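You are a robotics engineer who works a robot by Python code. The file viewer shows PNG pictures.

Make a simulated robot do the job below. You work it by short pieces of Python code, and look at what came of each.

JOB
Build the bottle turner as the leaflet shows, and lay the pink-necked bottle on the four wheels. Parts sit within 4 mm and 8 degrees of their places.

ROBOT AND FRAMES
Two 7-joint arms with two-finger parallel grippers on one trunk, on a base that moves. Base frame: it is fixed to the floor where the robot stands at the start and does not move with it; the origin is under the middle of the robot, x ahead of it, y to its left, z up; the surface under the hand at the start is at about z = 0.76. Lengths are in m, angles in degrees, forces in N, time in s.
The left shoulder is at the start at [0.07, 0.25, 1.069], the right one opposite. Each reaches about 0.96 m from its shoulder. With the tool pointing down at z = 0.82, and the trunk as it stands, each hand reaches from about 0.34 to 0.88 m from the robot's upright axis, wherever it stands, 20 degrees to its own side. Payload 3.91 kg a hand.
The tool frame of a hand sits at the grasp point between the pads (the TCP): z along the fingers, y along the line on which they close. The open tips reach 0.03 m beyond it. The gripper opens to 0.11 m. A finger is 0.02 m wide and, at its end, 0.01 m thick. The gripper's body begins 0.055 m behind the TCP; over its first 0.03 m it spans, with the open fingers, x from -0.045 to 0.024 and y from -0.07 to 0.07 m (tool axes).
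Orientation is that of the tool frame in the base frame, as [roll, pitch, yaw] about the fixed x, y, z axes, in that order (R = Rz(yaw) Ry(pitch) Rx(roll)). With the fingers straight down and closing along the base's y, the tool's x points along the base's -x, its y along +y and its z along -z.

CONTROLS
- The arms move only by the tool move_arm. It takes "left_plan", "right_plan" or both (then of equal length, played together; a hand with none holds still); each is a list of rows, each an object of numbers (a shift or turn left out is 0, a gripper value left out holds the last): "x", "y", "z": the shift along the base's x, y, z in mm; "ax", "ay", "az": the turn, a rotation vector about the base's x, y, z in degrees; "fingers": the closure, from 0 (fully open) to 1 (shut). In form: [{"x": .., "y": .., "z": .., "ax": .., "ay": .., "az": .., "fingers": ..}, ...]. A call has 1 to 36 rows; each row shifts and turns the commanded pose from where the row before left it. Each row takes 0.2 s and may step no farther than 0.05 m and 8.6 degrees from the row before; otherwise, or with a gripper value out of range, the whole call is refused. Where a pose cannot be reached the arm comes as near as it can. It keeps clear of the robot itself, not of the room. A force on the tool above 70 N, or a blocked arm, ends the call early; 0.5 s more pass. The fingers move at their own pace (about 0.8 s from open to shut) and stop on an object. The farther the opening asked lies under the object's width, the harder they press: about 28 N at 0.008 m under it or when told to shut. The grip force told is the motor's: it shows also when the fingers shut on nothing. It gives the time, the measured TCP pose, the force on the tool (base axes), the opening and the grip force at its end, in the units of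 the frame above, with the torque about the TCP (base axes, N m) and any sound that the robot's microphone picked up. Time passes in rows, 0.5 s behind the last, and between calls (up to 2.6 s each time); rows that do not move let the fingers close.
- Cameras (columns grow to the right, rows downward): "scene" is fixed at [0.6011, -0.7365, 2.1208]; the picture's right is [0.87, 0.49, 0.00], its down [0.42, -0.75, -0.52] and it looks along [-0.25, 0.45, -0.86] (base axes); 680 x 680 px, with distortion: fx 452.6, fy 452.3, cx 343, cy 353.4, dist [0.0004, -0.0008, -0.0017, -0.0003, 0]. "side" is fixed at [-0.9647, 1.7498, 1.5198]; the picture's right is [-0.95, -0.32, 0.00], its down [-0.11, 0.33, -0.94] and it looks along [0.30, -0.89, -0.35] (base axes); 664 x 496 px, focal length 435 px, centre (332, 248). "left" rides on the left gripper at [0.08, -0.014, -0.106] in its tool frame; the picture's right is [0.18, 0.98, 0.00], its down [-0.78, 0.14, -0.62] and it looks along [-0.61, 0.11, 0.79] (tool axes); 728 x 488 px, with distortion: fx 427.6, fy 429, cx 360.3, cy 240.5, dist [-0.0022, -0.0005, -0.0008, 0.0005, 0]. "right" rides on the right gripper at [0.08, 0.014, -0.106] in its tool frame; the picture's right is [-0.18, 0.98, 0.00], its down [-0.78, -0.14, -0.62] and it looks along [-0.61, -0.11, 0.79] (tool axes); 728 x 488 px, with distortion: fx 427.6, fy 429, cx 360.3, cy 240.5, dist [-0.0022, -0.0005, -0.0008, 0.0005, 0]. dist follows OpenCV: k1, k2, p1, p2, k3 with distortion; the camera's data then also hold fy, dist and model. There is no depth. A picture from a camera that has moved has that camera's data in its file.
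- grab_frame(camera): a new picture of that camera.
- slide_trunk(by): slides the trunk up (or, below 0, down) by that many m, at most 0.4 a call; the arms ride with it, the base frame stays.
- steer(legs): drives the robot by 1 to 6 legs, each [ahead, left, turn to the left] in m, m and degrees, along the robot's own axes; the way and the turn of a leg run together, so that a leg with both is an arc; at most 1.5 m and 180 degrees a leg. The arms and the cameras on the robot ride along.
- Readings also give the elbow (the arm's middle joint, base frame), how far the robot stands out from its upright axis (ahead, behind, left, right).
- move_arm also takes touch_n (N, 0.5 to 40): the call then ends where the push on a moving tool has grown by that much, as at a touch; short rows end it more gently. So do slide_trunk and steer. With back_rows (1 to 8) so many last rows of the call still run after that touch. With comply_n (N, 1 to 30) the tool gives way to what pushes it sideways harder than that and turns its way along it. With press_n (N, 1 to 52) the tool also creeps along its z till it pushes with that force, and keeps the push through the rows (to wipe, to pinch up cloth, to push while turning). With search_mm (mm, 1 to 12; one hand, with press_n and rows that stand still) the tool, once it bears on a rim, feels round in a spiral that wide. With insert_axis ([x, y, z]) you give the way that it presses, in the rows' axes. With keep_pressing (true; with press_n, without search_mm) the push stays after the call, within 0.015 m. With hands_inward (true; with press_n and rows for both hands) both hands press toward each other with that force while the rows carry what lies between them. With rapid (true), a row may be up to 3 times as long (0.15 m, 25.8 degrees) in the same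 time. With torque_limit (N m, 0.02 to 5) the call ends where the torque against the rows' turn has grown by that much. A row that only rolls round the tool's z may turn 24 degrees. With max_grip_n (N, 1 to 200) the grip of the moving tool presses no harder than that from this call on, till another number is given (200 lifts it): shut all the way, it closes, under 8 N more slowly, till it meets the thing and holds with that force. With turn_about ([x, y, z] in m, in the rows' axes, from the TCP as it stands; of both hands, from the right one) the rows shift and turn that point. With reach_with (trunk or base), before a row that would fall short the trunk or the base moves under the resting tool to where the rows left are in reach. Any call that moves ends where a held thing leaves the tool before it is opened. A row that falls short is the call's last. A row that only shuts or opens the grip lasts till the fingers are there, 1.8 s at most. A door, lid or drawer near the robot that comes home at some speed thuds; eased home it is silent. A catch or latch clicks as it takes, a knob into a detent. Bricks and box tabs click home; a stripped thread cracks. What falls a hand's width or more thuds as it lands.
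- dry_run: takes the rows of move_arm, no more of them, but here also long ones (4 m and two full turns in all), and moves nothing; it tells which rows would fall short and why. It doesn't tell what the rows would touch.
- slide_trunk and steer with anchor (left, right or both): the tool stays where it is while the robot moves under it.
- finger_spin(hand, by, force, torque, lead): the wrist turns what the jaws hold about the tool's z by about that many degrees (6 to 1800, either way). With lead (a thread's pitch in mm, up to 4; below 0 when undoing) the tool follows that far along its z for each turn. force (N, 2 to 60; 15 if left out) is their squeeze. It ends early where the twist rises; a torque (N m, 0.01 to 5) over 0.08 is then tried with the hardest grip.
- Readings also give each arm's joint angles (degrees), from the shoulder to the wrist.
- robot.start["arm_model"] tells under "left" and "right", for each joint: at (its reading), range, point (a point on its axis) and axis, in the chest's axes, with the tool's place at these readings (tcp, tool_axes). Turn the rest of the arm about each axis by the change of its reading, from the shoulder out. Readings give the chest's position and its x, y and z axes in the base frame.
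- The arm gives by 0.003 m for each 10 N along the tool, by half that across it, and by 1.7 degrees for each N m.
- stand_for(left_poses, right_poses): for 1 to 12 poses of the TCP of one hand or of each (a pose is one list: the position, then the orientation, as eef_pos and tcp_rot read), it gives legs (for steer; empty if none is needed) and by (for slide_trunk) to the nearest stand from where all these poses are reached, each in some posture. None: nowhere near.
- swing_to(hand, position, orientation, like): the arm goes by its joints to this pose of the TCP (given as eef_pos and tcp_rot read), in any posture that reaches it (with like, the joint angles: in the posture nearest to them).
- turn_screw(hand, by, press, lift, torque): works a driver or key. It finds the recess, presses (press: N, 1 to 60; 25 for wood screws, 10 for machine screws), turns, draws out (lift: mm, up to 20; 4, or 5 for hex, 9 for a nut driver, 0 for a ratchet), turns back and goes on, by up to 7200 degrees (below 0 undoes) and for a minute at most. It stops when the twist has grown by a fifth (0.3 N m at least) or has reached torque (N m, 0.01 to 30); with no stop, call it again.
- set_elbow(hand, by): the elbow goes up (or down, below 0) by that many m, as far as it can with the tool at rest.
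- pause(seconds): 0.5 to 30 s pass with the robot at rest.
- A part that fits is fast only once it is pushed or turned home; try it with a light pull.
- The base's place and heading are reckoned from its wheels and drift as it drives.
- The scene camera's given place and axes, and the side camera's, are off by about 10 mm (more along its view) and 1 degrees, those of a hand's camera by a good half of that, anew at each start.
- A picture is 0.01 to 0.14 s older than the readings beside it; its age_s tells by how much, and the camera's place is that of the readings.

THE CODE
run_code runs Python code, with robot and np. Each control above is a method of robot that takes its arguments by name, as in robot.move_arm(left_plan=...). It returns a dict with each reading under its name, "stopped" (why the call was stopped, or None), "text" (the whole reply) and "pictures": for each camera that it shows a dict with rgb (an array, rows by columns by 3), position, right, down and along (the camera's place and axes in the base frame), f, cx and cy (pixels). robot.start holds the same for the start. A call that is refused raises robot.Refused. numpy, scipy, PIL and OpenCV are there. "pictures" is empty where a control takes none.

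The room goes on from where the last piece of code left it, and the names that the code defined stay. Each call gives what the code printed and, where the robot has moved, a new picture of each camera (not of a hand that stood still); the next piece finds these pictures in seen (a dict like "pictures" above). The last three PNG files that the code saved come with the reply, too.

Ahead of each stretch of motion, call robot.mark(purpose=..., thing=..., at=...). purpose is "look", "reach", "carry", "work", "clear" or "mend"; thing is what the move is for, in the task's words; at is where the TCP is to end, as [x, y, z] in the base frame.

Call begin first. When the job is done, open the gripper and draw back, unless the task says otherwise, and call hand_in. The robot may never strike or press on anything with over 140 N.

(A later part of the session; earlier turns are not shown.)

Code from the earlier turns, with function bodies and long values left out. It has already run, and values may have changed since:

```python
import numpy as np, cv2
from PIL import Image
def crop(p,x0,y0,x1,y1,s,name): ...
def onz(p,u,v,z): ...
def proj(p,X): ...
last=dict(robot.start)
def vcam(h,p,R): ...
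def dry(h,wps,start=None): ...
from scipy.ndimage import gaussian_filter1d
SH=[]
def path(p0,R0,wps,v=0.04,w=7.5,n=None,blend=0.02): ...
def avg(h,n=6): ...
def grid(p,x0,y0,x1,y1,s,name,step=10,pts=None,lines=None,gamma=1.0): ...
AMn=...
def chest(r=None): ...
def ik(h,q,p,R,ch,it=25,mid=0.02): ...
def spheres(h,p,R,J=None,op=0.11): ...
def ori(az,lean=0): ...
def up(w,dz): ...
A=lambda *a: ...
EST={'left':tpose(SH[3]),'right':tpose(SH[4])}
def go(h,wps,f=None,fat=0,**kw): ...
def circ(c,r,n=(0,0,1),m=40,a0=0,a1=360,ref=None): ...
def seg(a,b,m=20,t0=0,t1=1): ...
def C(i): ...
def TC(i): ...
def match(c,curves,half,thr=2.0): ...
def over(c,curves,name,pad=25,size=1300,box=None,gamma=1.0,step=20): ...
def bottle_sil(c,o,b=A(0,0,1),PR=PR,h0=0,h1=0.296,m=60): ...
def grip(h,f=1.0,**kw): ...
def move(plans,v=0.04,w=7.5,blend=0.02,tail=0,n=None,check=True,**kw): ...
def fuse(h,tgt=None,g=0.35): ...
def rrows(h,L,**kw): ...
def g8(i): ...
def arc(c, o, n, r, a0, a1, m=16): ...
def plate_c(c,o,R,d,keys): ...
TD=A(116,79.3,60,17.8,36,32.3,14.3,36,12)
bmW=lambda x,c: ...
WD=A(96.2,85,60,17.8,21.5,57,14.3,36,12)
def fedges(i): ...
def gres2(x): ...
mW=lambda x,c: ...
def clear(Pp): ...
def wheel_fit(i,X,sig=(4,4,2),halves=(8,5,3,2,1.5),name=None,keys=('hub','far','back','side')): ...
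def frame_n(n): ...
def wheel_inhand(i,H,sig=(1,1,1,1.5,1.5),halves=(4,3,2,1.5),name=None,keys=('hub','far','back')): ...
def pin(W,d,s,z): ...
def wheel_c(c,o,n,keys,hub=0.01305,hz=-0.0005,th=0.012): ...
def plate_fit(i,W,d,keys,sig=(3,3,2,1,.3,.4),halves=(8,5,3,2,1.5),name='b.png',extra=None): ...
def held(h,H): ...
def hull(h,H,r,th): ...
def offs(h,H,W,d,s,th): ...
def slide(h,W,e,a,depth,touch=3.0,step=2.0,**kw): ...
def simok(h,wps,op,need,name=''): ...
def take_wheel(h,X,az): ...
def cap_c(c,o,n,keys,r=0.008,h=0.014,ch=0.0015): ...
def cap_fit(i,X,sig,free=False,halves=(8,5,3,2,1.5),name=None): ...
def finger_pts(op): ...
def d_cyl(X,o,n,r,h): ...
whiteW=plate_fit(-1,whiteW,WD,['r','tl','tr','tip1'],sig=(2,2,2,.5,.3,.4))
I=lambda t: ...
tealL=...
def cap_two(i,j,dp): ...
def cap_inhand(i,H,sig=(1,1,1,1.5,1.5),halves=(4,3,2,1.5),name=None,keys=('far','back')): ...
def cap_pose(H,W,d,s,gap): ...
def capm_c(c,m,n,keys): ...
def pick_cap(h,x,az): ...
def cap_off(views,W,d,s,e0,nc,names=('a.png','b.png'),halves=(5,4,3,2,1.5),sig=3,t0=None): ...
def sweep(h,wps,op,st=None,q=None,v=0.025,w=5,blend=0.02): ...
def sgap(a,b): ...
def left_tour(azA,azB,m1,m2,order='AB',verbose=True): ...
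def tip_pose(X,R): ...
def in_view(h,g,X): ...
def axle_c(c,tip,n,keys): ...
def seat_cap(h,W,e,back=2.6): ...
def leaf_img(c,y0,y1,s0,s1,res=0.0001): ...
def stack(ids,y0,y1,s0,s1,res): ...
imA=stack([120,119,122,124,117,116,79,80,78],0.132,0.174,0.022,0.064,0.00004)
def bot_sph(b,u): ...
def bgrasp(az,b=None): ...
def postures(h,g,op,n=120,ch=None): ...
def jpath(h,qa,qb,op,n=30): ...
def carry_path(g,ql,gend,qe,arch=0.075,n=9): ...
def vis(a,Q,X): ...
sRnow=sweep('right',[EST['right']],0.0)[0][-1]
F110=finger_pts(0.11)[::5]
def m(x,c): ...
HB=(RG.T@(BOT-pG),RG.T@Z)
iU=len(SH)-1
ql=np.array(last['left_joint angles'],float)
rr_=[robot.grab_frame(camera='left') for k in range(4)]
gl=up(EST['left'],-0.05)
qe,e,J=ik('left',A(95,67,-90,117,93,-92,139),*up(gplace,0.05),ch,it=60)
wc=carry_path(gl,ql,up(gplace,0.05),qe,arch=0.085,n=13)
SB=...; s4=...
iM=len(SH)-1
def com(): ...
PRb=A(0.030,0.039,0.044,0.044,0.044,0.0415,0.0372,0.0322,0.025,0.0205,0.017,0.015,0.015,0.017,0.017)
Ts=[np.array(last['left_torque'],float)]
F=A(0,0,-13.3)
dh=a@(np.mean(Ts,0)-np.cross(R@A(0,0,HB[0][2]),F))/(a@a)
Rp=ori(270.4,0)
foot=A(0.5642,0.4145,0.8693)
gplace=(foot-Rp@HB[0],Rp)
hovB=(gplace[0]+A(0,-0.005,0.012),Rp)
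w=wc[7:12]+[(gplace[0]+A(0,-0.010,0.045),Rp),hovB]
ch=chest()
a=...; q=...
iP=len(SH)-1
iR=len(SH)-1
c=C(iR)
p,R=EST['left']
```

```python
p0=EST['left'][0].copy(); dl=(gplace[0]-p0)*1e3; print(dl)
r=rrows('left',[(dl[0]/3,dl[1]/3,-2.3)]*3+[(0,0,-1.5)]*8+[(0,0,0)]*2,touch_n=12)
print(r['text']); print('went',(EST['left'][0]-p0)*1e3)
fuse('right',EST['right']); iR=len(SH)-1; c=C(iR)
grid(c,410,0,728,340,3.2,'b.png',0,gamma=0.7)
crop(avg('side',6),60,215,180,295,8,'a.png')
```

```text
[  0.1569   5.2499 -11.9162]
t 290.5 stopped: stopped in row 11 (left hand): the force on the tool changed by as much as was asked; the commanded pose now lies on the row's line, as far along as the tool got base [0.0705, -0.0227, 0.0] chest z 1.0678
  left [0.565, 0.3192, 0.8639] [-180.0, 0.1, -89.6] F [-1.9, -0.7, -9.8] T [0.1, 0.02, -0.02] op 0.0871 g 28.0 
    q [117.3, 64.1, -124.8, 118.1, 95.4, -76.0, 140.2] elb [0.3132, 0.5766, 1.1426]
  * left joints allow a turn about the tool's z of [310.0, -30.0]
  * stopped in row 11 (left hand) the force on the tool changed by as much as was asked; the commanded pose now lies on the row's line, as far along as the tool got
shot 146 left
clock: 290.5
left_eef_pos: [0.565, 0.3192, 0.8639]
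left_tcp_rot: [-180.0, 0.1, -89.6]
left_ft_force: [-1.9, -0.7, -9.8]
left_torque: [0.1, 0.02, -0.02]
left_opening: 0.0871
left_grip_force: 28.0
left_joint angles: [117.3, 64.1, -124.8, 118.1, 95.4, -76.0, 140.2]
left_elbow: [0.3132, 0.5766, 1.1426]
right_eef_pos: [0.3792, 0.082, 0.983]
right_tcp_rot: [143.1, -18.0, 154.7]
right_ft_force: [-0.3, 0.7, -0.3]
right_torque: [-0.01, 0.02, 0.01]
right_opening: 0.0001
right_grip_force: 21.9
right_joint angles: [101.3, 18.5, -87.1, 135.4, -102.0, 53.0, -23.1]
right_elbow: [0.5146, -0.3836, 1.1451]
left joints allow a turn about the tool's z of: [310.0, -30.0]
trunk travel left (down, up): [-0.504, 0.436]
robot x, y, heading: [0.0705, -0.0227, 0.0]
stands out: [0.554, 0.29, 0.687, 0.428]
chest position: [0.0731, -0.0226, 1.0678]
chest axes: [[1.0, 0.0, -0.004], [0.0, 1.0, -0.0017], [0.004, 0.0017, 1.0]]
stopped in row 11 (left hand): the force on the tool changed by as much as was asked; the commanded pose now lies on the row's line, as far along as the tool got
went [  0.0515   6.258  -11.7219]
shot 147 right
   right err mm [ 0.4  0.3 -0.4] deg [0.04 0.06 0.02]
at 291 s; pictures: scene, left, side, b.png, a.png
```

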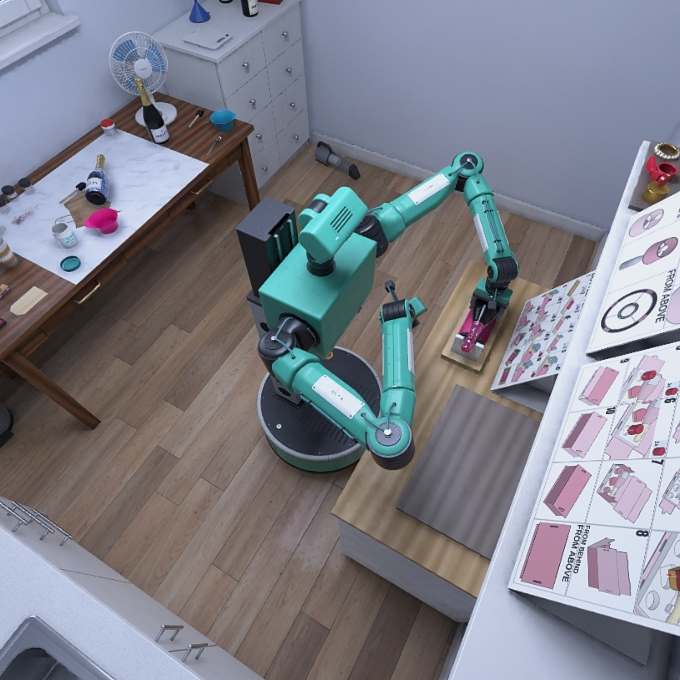

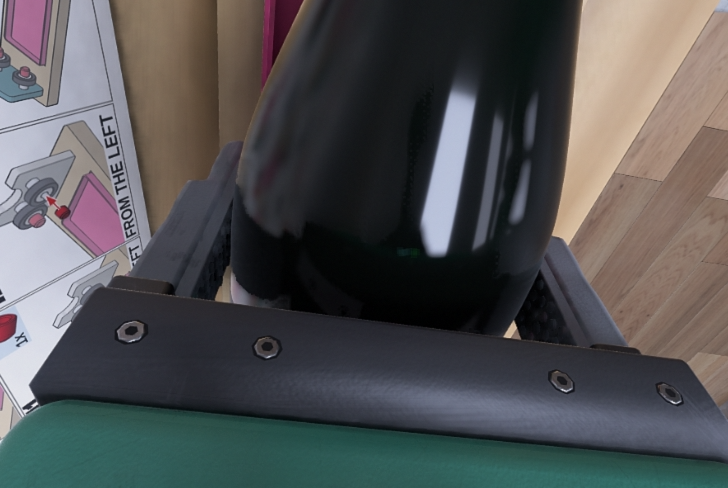

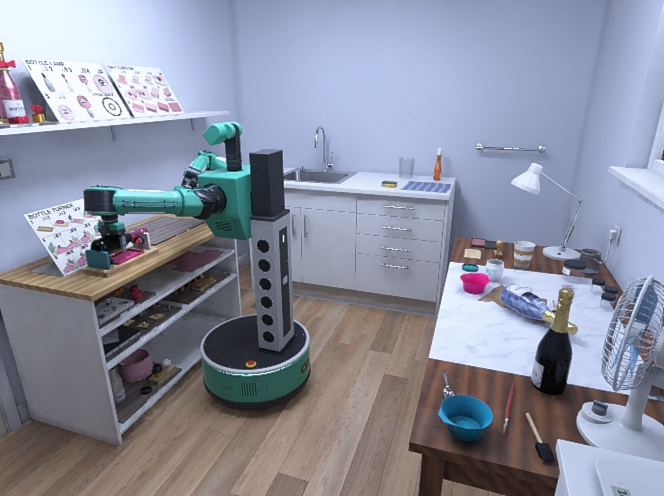

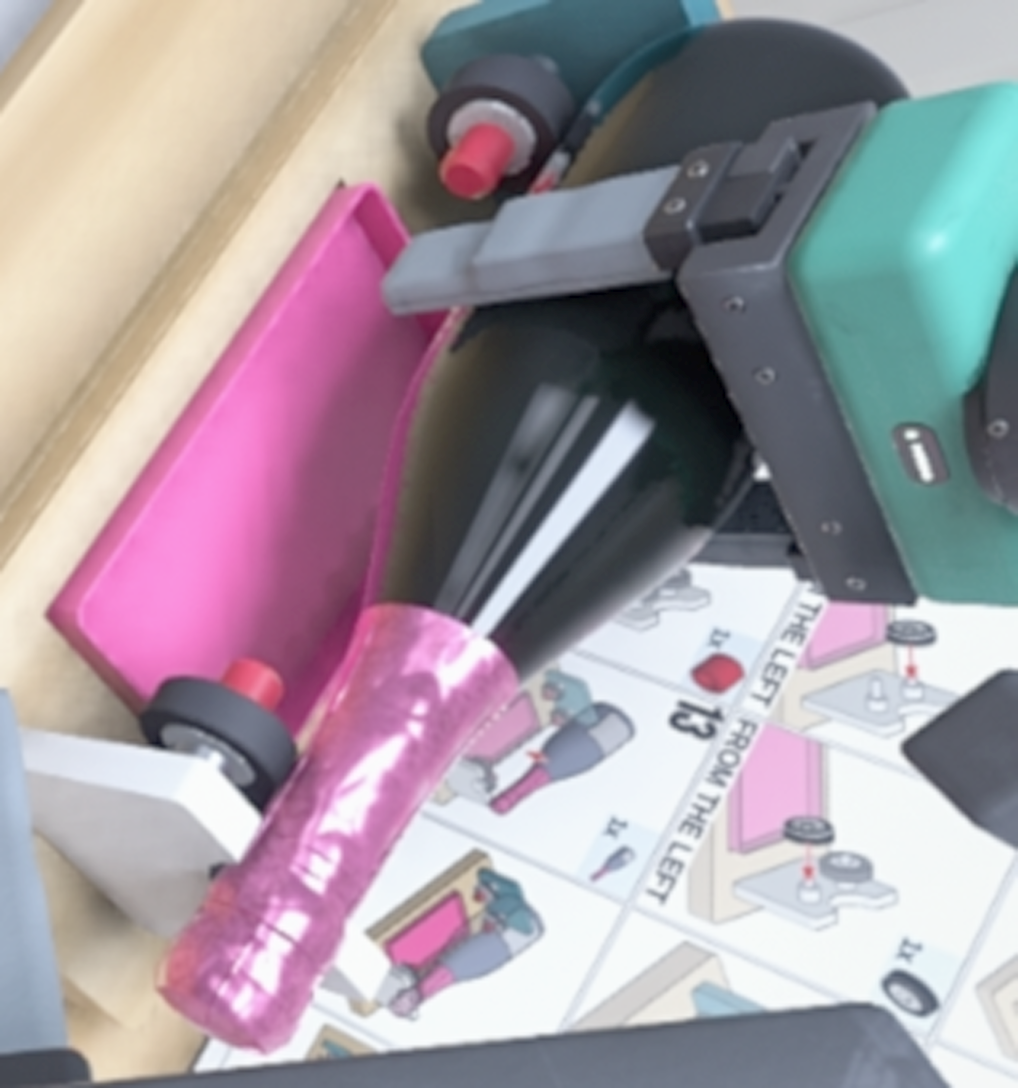

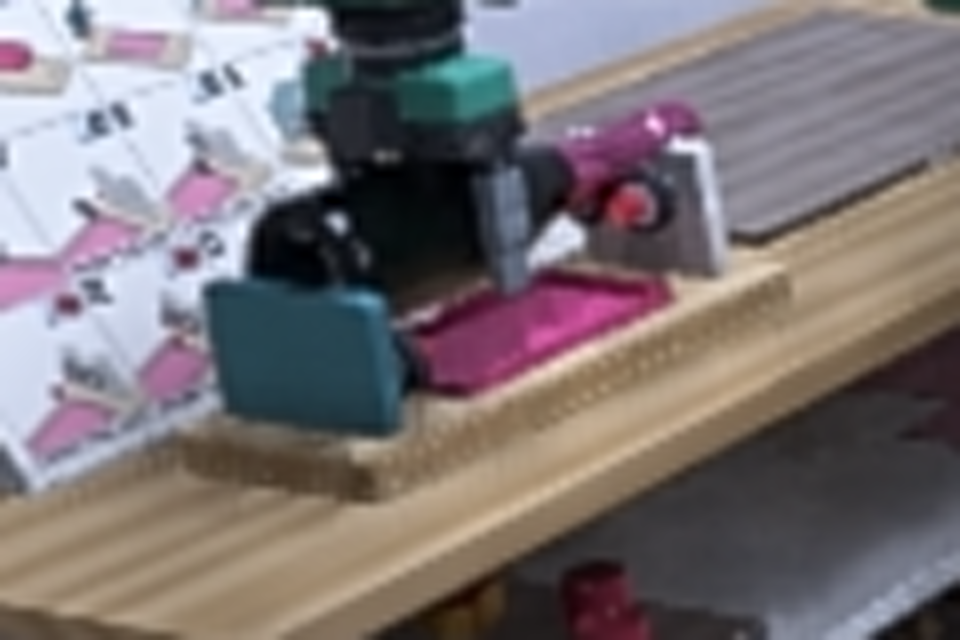

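```python
p1=EST['left'][0].copy()
r=rrows('left',[(-0.25,0,-1.7)]*2+[(0,0,0)]*2)
assert r['left_mean force'][2]>-7
robot.mark(purpose='clear',thing='pink-necked bottle',at=[0.54,0.46,1.03])
r=grip('left',0.0); fuse('left'); iO=len(SH)-1
c=TC(iO); over(c,bottle_sil(c,HB[0],HB[1],PR=PRb,h0=0.05,h1=0.2),'a.png',box=(180,0,650,340),gamma=0.6,size=900)
fuse('right',EST['right']); iR2=len(SH)-1; c=C(iR2)
grid(c,410,0,728,340,3.2,'b.png',0,gamma=0.7)
crop(np.clip(128+2*(SH[iR2]['pic']['rgb'].astype(int)-SH[iR]['pic']['rgb']),0,255).astype(np.uint8),410,0,728,340,3,'c.png')
```

```text
t 291.4 stopped: None base [0.0706, -0.0226, 0.0] chest z 1.0684
  left [0.5651, 0.3187, 0.8643] [-179.9, 0.1, -89.6] F [1.9, -0.9, -2.2] T [0.02, 0.02, -0.02] op 0.0871 g 28.0 
    q [117.2, 64.1, -124.8, 118.2, 95.3, -75.8, 140.3] elb [0.3132, 0.5766, 1.1426]
  * left_mean force [1.04, -0.49, -3.85]
  * right_mean force [-0.31, -0.21, -0.25]
  * left joints allow a turn about the tool's z of [310.0, -30.0]
shot 148 left
   left err mm [ 0.5 -0.5  3.5] deg [-0.03 -0.1   0.01]
t 293.3 stopped: None base [0.0705, -0.0226, 0.0] chest z 1.0683
  left [0.5647, 0.3189, 0.8648] [180.0, 0.1, -89.7] F [0.0, -0.6, -0.4] T [0.01, 0.02, 0.03] op 0.11 g 0.0 
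    q [117.1, 64.2, -124.6, 118.1, 95.5, -76.0, 140.1] elb [0.3122, 0.5795, 1.144]
  * left_mean force [-0.2, -0.31, -2.73]
  * right_mean force [-0.21, -0.08, -0.24]
  * left joints allow a turn about the tool's z of [310.0, -30.0]
shot 149 left
   left err mm [-0.4  0.2  0.5] deg [-0.02  0.11 -0.06]
shot 150 left
shot 151 right
   right err mm [ 0.  -0.1 -0.3] deg [0.04 0.03 0.01]
at 293 s; pictures: scene, left, side, a.png, b.png, c.png
```

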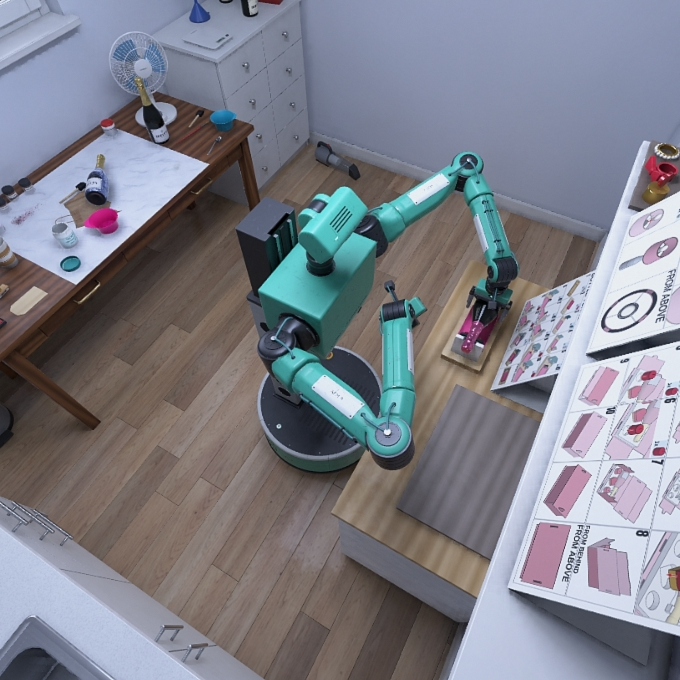

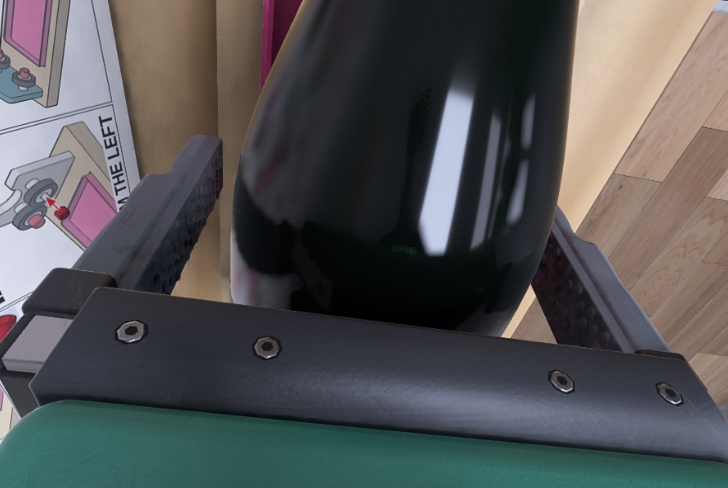

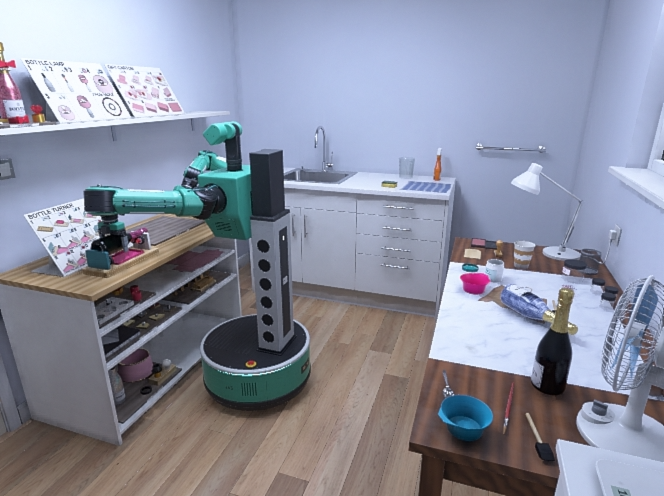

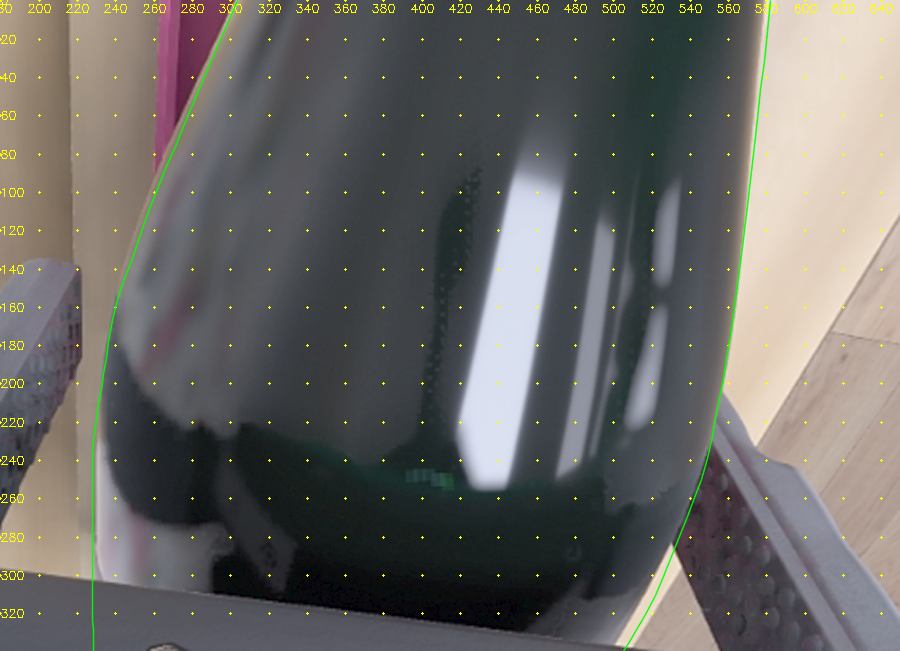

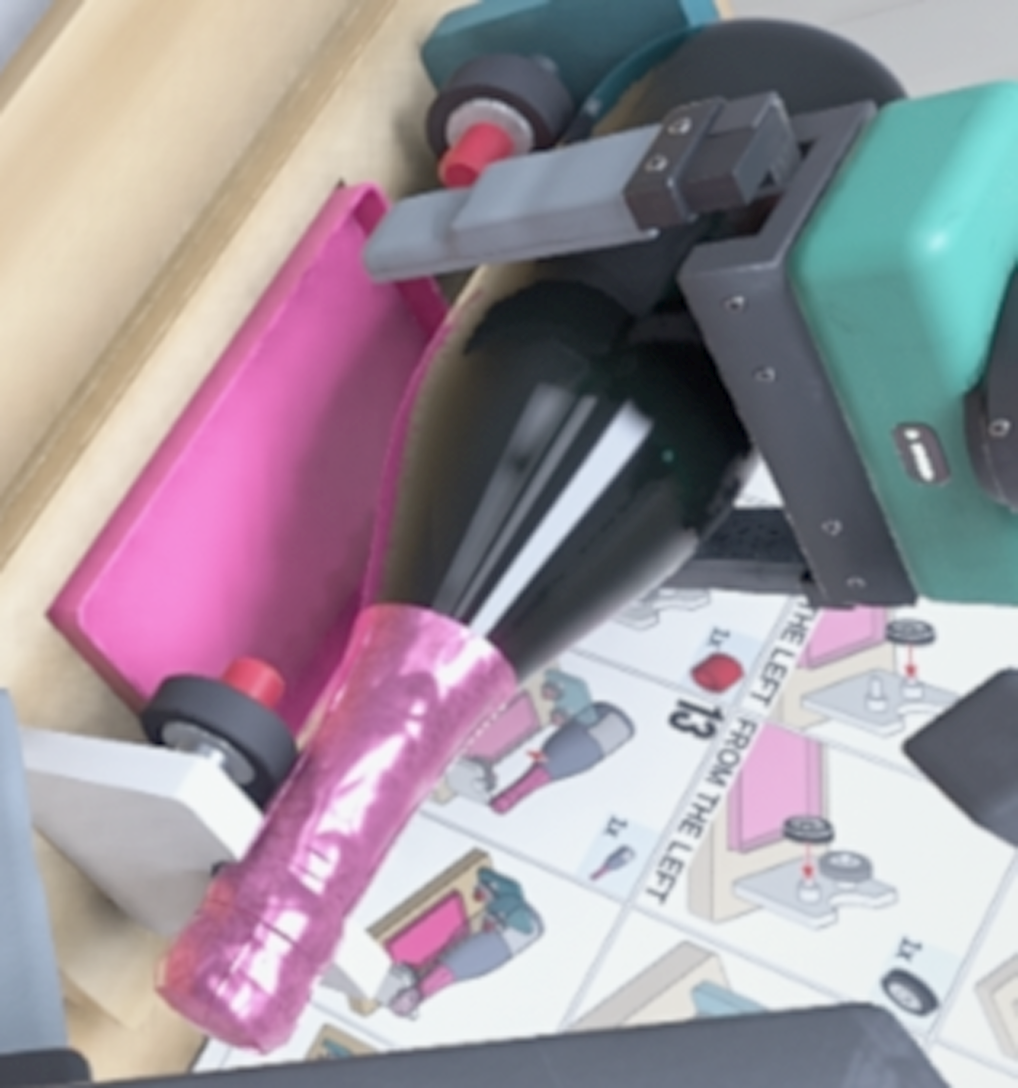

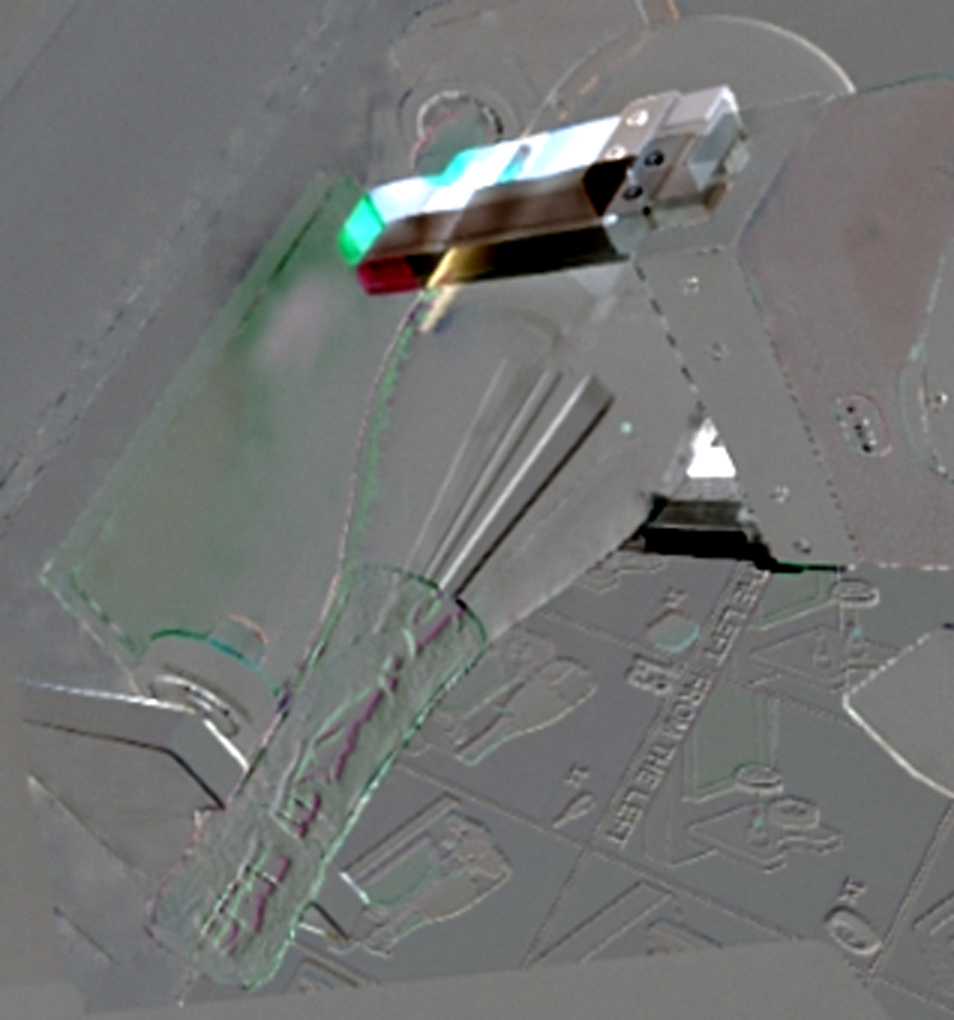

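```python
p,R=EST['left']; w=[(p+A(0,0,0.115),R),(A(0.51,0.444,1.005),ori(270,-25))]
s,q,me,mn,J=sweep('left',w,0.11,v=0.01,w=3,blend=0.012); Bs=bot_sph(p+R@HB[0],R@HB[1])
F=[min(sgap(np.c_[F110@Q.T+a,np.zeros(len(F110))],Bs),1) for a,Q in path(p,R,w,v=0.01,w=3,blend=0.012)]
print(np.round(q),me,mn,round(min(F)*1e3,1))
assert me<0.001 and min(F)>0.006
robot.mark(purpose='clear',thing='pink-necked bottle',at=[float(v) for v in w[-1][0]])
r=move({'left':(w,None,0),'right':([EST['right']],0.0,0)},v=0.03,blend=0.012); iL,iR3=len(SH)-2,len(SH)-1
c=C(iL); over(c,[circ(A(0.564,0.4145,0.869),0.034,A(0,1,0))]+plate_c(c,*tealL,TD,['t','b']),'a.png',pad=60,gamma=0.7,step=0)
u=proj(c,A(0.564,0.40,0.85))[0].astype(int); grid(c,max(u[0]-150,0),max(u[1]-120,0),u[0]+150,u[1]+100,4,'b.png',0,gamma=0.7)
grid(C(iR3),380,0,728,360,3,'c.png',0,gamma=0.7)
```

```text
[ 131.   88. -116.  108.  119.  -95.  114.] 2.5014633486403926e-09 {'leaf': 92, 'tab': 73, 'teal': 67, 'white': 115, 'tray': 60} 10.0
t 296.6 stopped: None base [0.0705, -0.0226, 0.0] chest z 1.0674
  left [0.5106, 0.4435, 1.0001] [179.8, -25.0, -89.6] F [0.5, -0.5, -0.4] T [-0.02, 0.0, -0.02] op 0.11 g 0.0 
    q [128.8, 88.9, -112.9, 108.3, 119.2, -95.2, 114.5] elb [0.1626, 0.625, 1.08]
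  right [0.3788, 0.0813, 0.9841] [143.1, -18.0, 154.7] F [-0.7, -0.1, -0.6] T [0.0, 0.0, -0.02] op 0.1096 g 0.1 
    q [101.3, 18.6, -87.0, 135.3, -101.8, 53.0, -23.5] elb [0.5177, -0.3844, 1.1461]
  * left joints allow a turn about the tool's z of [280.0, -50.0]
  * right joints allow a turn about the tool's z of [200.0, -230.0]
shot 152 left
   left err mm [ 0.3 -0.  -4.5] deg [-0.03  0.18  0.3 ]
shot 153 right
   right err mm [-0.9 -0.4  1. ] deg [ 0.06  0.02 -0.04]
at 297 s; pictures: scene, right, left, side, a.png, b.png, c.png
```

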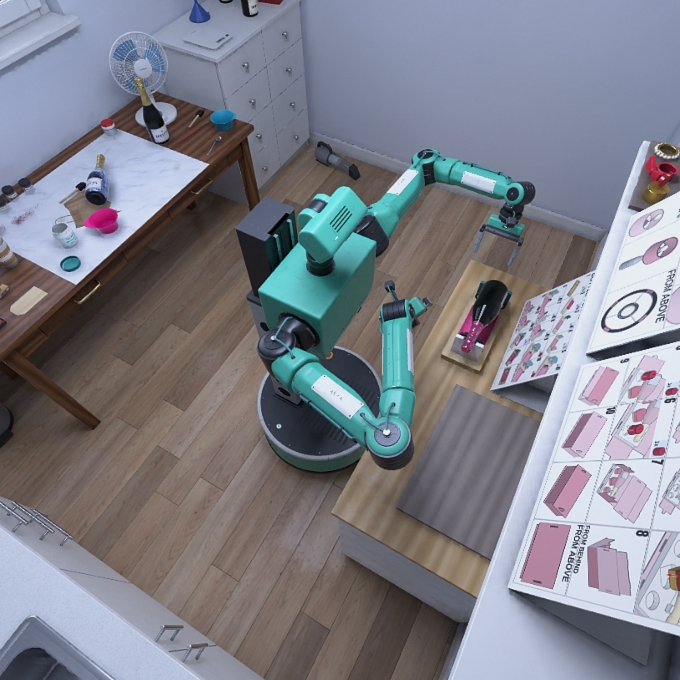

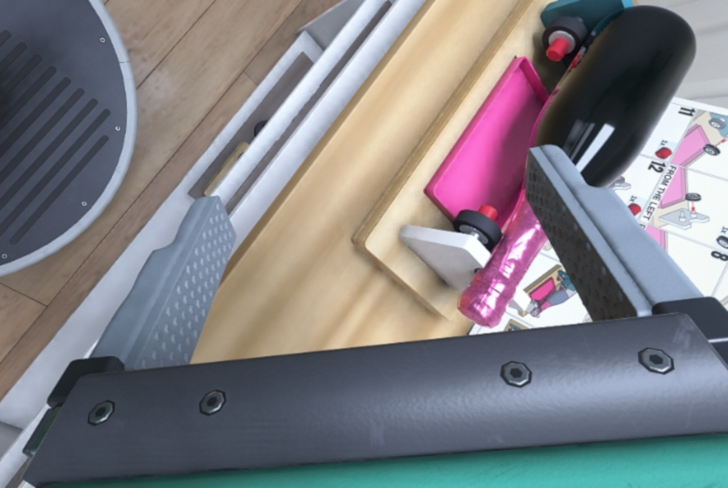

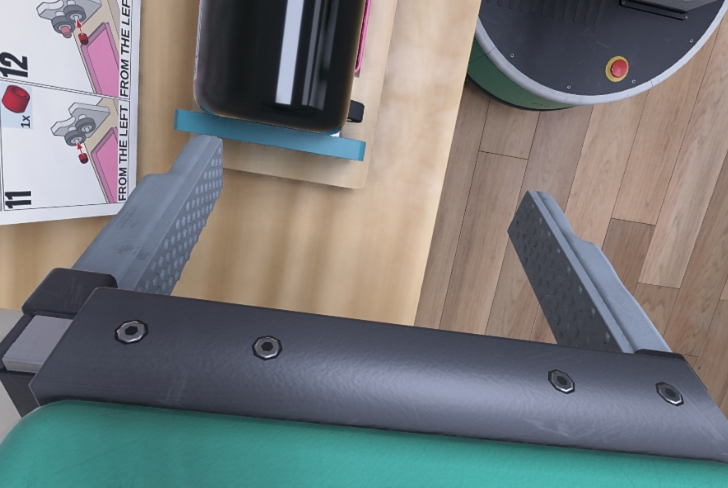

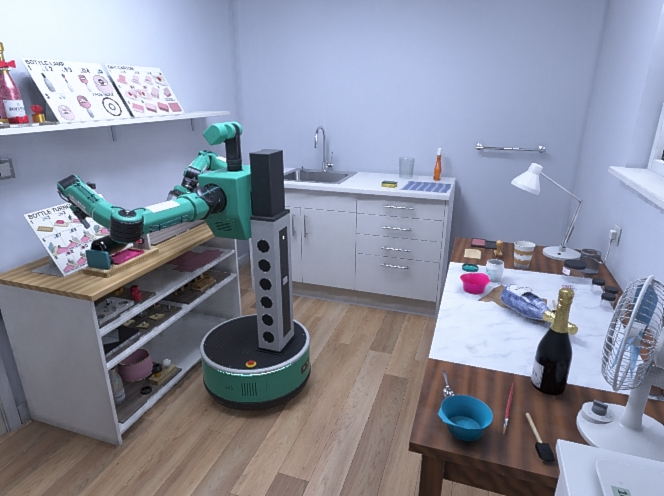

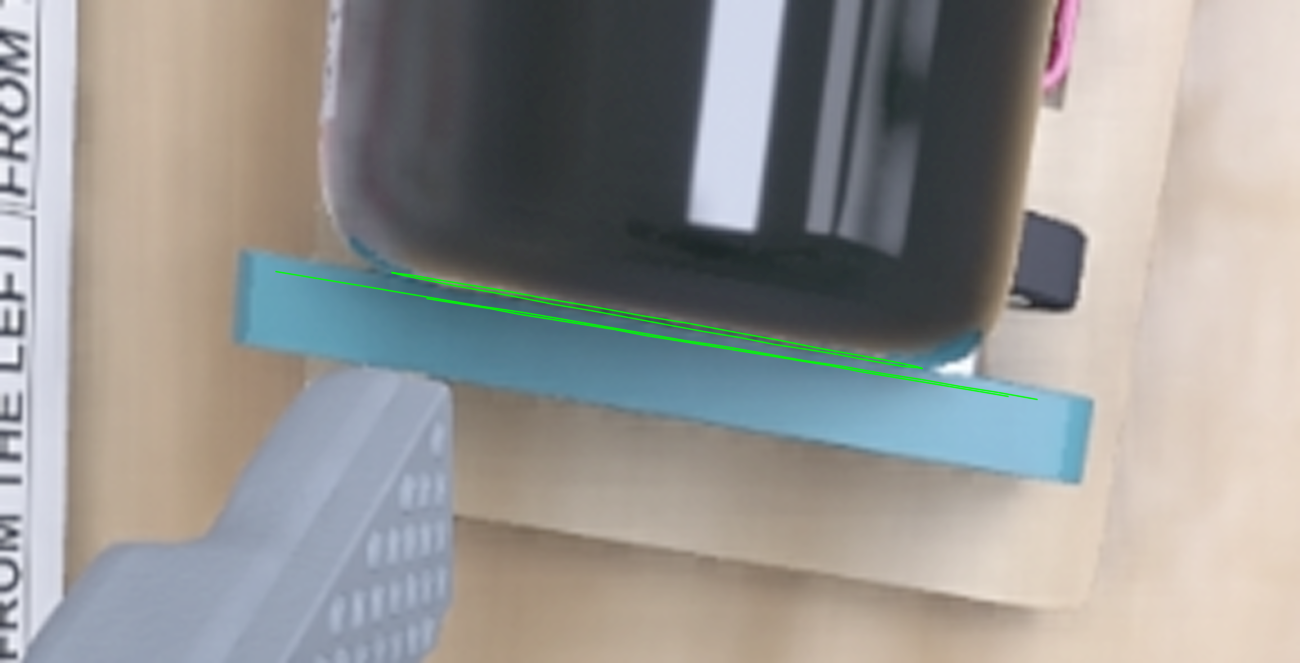

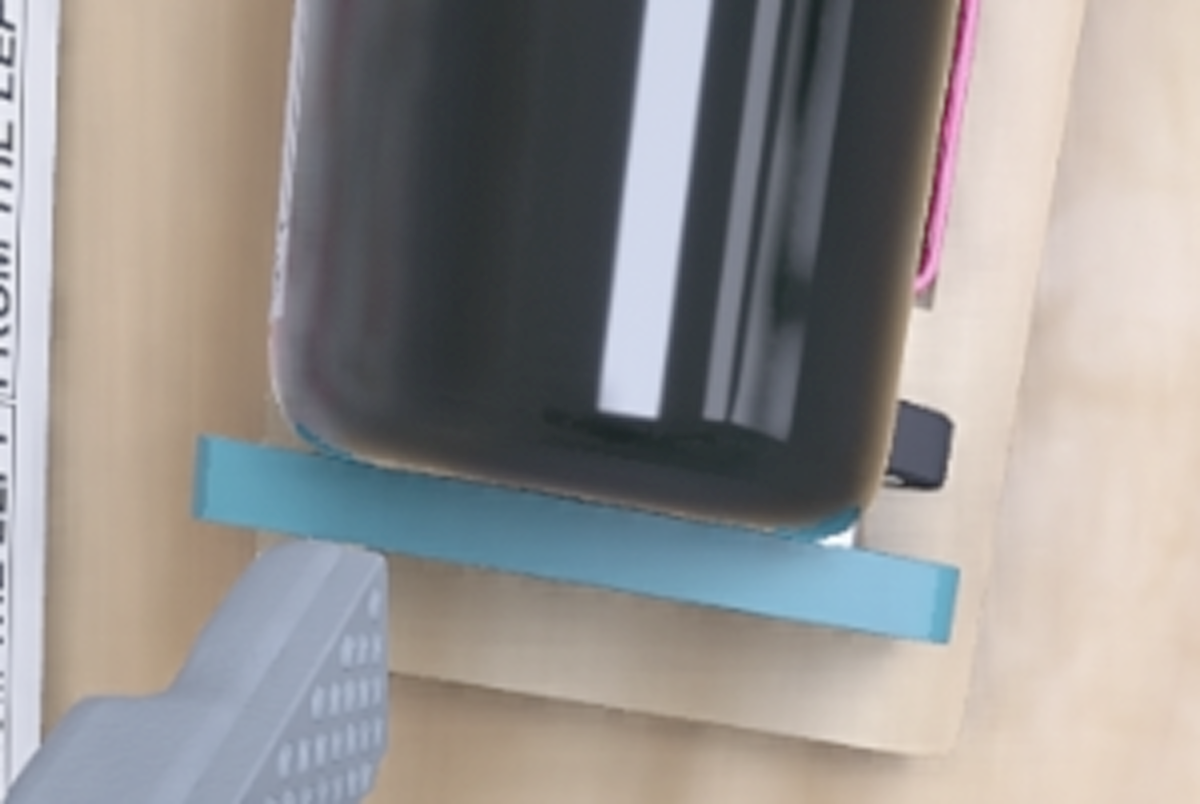

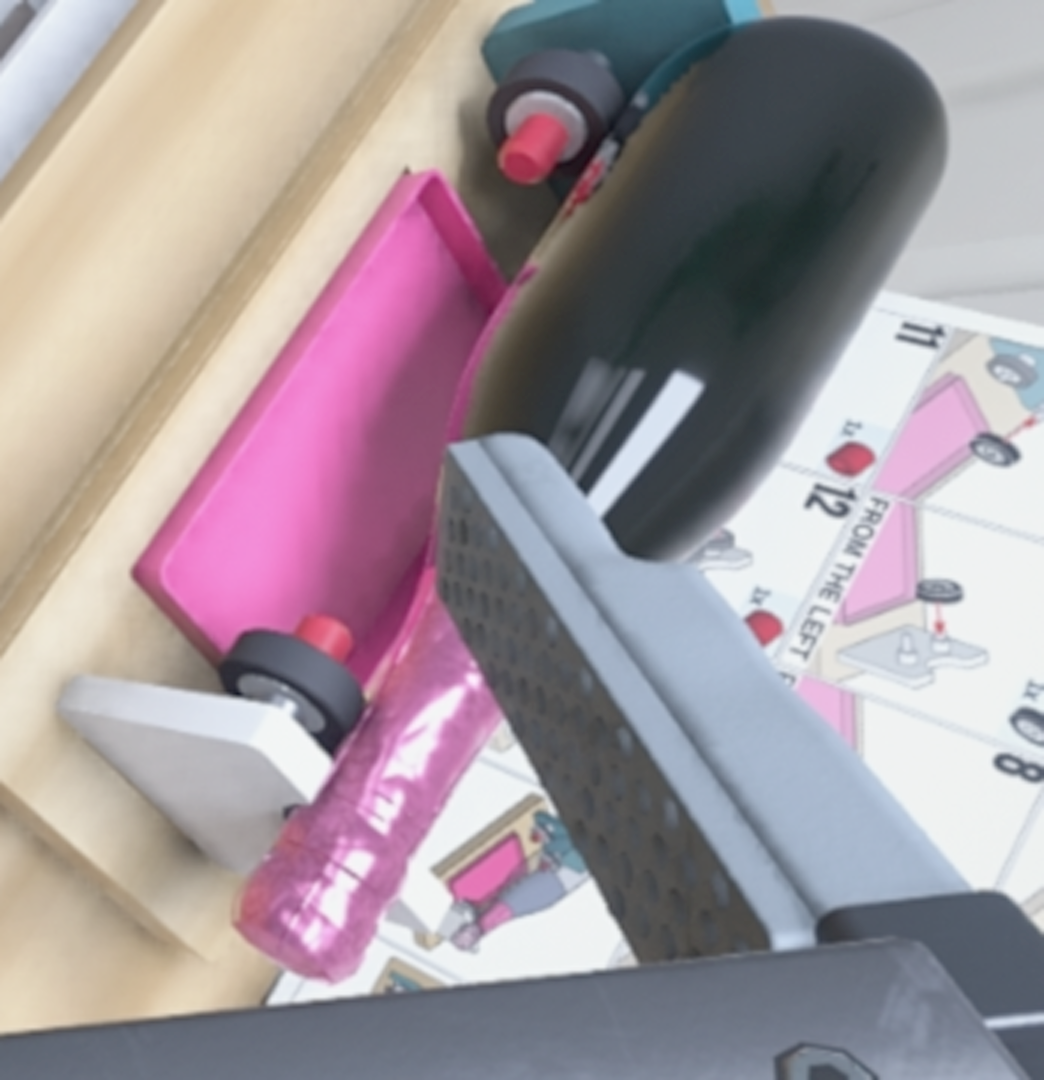

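```python
r=robot.pause(seconds=4); print(r.get('heard'))
a2=avg('right',5); b2=avg('left',5)
Image.fromarray(np.hstack([np.clip(128+3*(a2['rgb'].astype(int)-SH[iR3]['pic']['rgb']),0,255).astype(np.uint8)[:360,340:],np.clip(128+3*(b2['rgb'].astype(int)-SH[iL]['pic']['rgb']),0,255).astype(np.uint8)[:360,100:460]])).save('a.png')
for i,keys in((137,['t' if 0 else 'tl','tr','Btl','Btr','l','r']),(138,['r','Br','tr','Btr']),(iR3,['r','Br','tr','Btr'])):
    W=plate_fit(i,whiteW,WD,keys,sig=(1.5,1.5,1,2,.3,.5),halves=(4,3,2,1.5),name='b.png' if i==iR3 else None); print(i,np.round(W[0],4),'lean',round(float(np.degrees(W[1][1,1])),2))
c=C(iL)
for nm,X in(('teal top front edge',seg((0.512,0.4145,0.8646),(0.528,0.4145,0.8646),8)),('bottle foot',seg((0.548,0.4145,0.90),(0.572,0.4145,0.90),8)),('base end',seg((0.505,0.451,0.7853),(0.58,0.451,0.7853),12))):
    q,n,ok=match(c,[X],4,1.0); print(nm,round(float(np.median([onz(c,u,v,X[0,2])[1] for u,v in q[ok]])),4))
crop(avg('scene',6),400,240,560,400,6,'c.png')
```

```text
None
fit [-0.95 -0.47 -0.93 -1.96 -0.02 -0.06] sd [0.18 0.47 0.52 0.45 0.2  0.16] n 67 med px 0.08
137 [0.5657 0.1592 0.7848] lean 2.11
fit [-1.15  1.52  0.11 -1.73 -0.05 -0.09] sd [0.93 0.83 0.86 0.52 0.28 0.46] n 38 med px 0.14
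138 [0.5655 0.1611 0.7859] lean 1.88
fit [-2.17  2.05 -0.18 -1.95 -0.1  -0.12] sd [0.9  0.63 0.84 0.3  0.28 0.45] n 56 med px 0.10
153 [0.5645 0.1617 0.7856] lean 2.09
teal top front edge 0.4141
bottle foot 0.4138
base end 0.4517
at 301 s; pictures: scene, side, a.png, b.png, c.png
```

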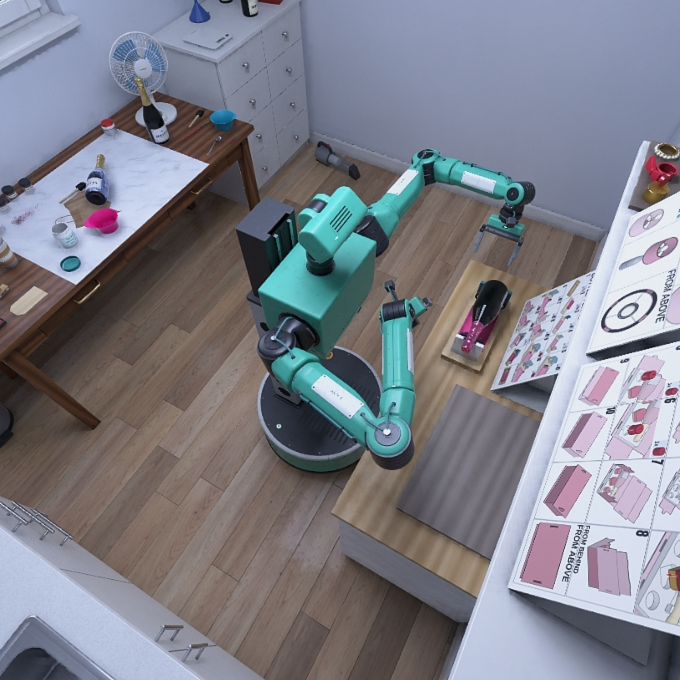

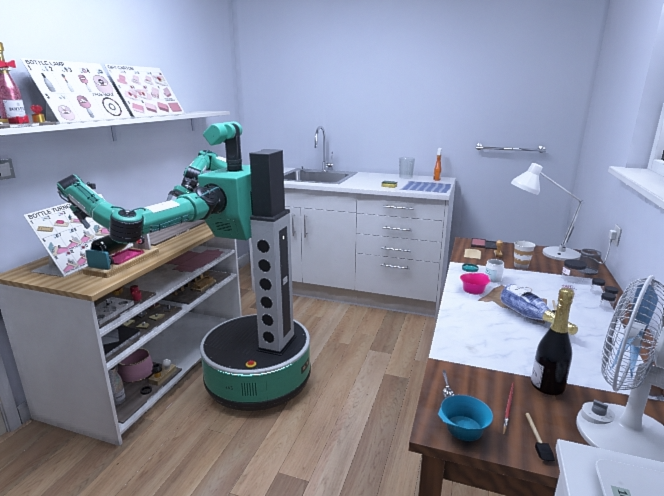

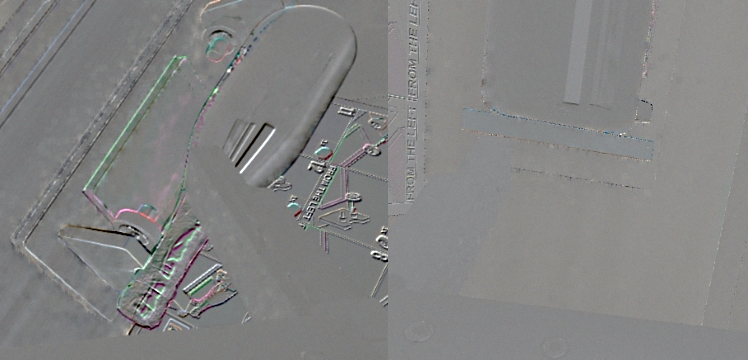

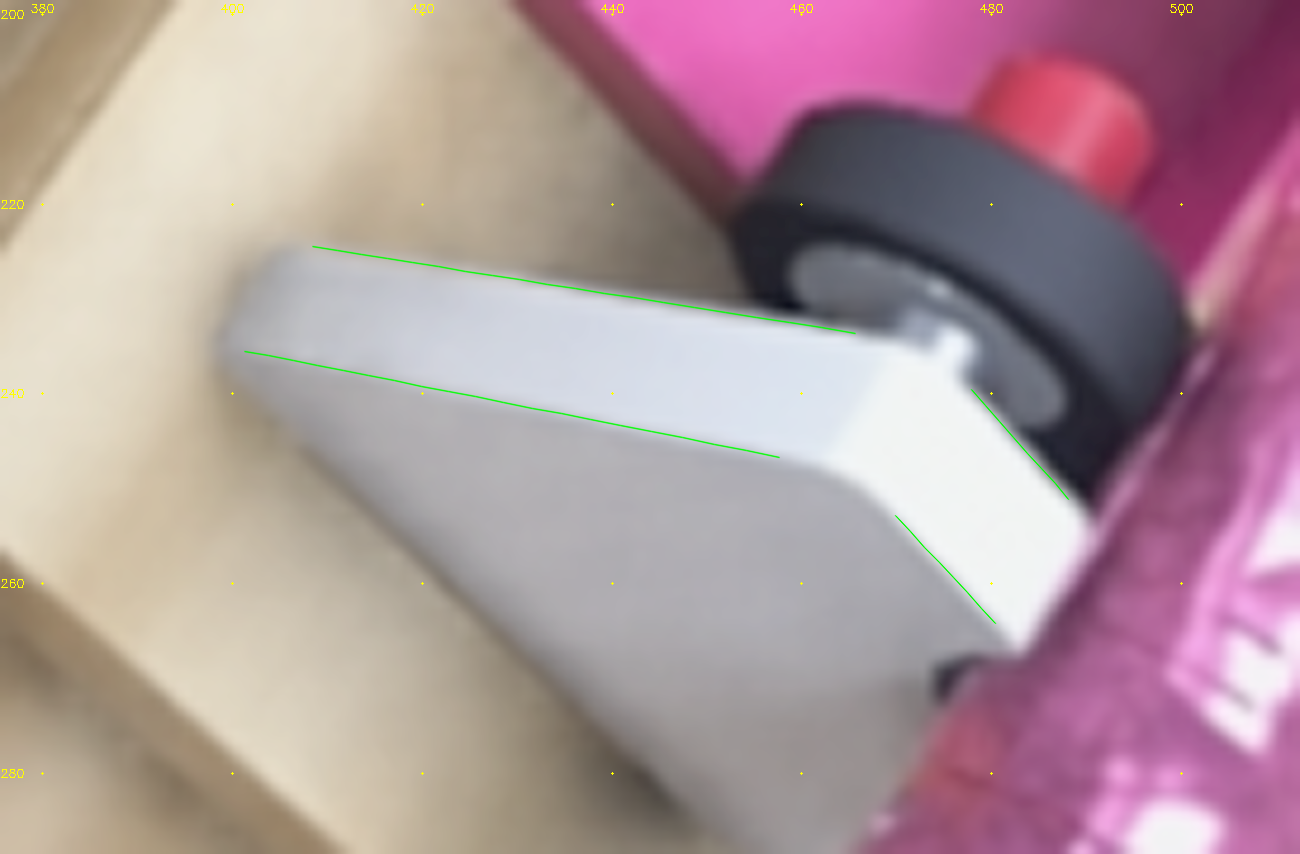

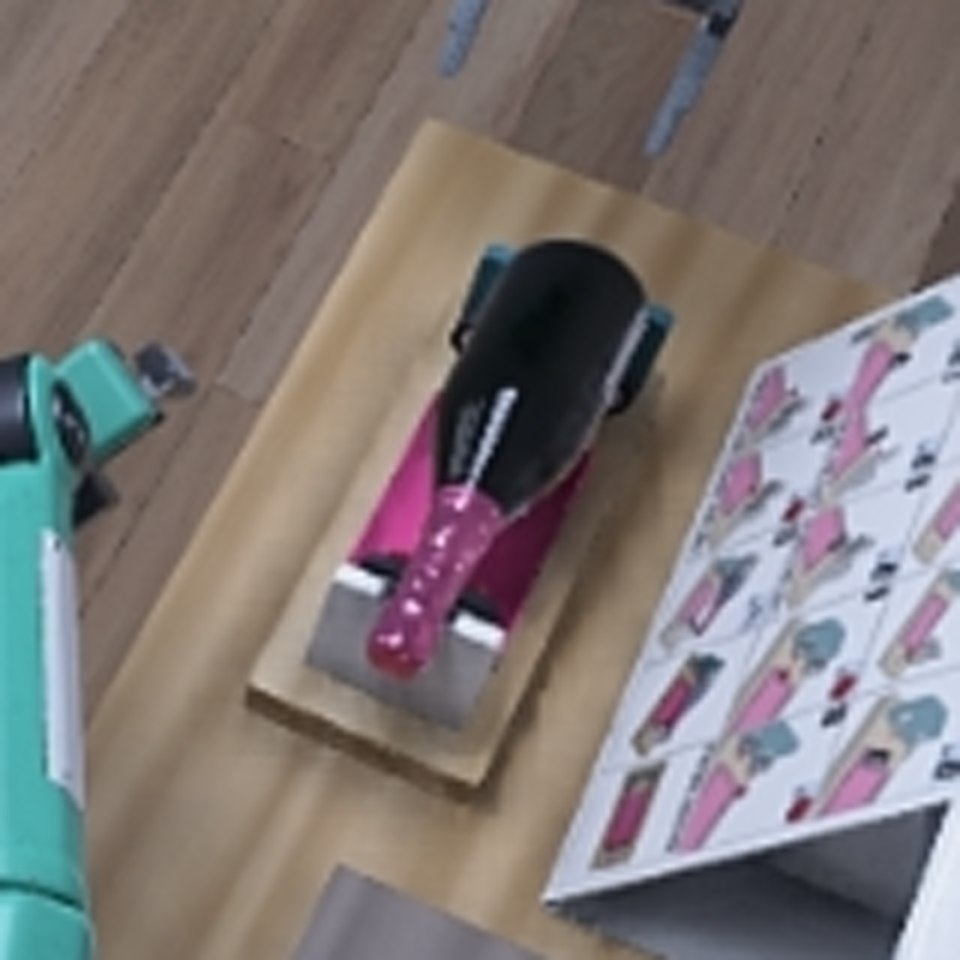

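```python
from scipy.signal import find_peaks
G=imA.astype(float).mean(2)
def prof(y0,y1,sl=0.0245):
    xs=np.arange(100,820); return xs,np.mean([np.interp(xs+sl*(y-430),np.arange(G.shape[1]),G[y]) for y in range(y0,y1)],0)
for a,b in((135,170),(370,490),(690,715)):
    xs,pf=prof(a,b); pk,_=find_peaks(-pf,prominence=6); gd=np.gradient(gaussian_filter1d(pf,2)); up_,_=find_peaks(gd,height=1.0)
    print((a,b),'dark lines',xs[pk],'rises',xs[up_])
col=G[:,200:240].mean(1); pk,_=find_peaks(-col,prominence=15); print('base width px',pk)
c=C(iL); grid(c,185,50,245,140,10,'a.png',5,gamma=0.7,lines=[proj(c,arc(c,A(0.5642,0.4138-h_,0.8688),A(0,1,0),0.044,-85,85,60)) for h_ in(0.015,)])
for nm,X in(('teal top back edge',seg((0.515,0.426,0.865),(0.58,0.426,0.865),12)),('base end low',seg((0.505,0.451,0.784),(0.58,0.451,0.784),12))):
    q,n,ok=match(c,[X],4,1.0); print(nm,round(float(np.median([onz(c,u,v,X[0,2])[1] for u,v in q[ok]])),4))
print(c['position'])
```

```text
(135, 170) dark lines [145 267 326 446] rises [152 274 335 461]
(370, 490) dark lines [146 267 334 424 603 782] rises [152 274 345 433 614 790]
(690, 715) dark lines [147 269 325 444 657] rises [154 277 337 462]
base width px [ 54 813]
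Traceback (most recent call last):
  File "code138", line 10, in <module>
    c=C(iL); grid(c,185,50,245,140,10,'a.png',5,gamma=0.7,lines=[proj(c,arc(c,A(0.5642,0.4138-h_,0.8688),A(0,1,0),0.044,-85,85,60)) for h_ in(0.015,)])
  File "code16", line 17, in C
    s=SH[i]; c=vcam(s['h'],*s.get('fit',None) or tpose(s)); c['rgb']=s['pic']['rgb']; c['mask']=gmask(s['h'],s['op']); return c
                                                                                                ~~~~~^^^^^^^^^^^^^^^^
  File "code16", line 14, in gmask
    a,b=G[h]['body'][:2]; yy,xx=np.mgrid[:488,:728]; m[yy>a[1]+(xx-a[0])*(b[1]-a[1])/(b[0]-a[0])-3]=1
        ~^^^
IndexError: only integers, slices (`:`), ellipsis (`...`), numpy.newaxis (`None`) and integer or boolean arrays are valid indices
at 301 s; pictures: none, as the robot has not moved
```

```python
def C(i):
    s=SH[i]; c=vcam(s['h'],*s['fit']); c['rgb']=s['pic']['rgb']; c['mask']=np.zeros((488,728),np.uint8); return c
c=C(iL); print(c['position'])
for nm,X in(('teal top back edge',seg((0.515,0.426,0.865),(0.58,0.426,0.865),12)),('teal top front edge',seg((0.511,0.414,0.865),(0.523,0.414,0.865),8)),('base end',seg((0.505,0.451,0.785),(0.58,0.451,0.785),12)),('foot',seg((0.548,0.4145,0.90),(0.572,0.4145,0.90),8))):
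    q,n,ok=match(c,[X],3,1.0); print(nm,np.round([onz(c,u,v,X[0,2])[1] for u,v in q[ok]],4))
grid(c,180,45,240,135,10,'a.png',0,gamma=0.7,lines=[proj(c,arc(c,A(0.5642,0.4517-h_,0.8688),A(0,1,0),0.044,-85,85,60)) for h_ in(0.0513,0.0553)])
grid(c,320,55,400,200,7,'b.png',0,gamma=0.8,lines=[proj(c,seg((0.49,y,z),(0.53,y,z))) for y,z in((0.4517,0.785),(0.4517-0.0843,0.796),(0.4517-0.0356,0.869),(0.4517-0.0396,0.869))])
```

```text
[0.5314 0.4169 1.1314]
teal top back edge [0.4259 0.4259 0.426  0.4261 0.426  0.4262 0.4262 0.426  0.426  0.4262 0.4265 0.4265]
teal top front edge [0.4141 0.4142 0.414  0.4141 0.4147 0.4148 0.4146 0.4145]
base end [0.4515 0.4517 0.4516 0.4516 0.4517 0.4515 0.4518 0.4519 0.452  0.4518 0.4518 0.4519]
foot [0.4138 0.4136 0.4136 0.4137 0.4152 0.4152 0.4137 0.4138]
at 301 s; pictures: a.png, b.png
```

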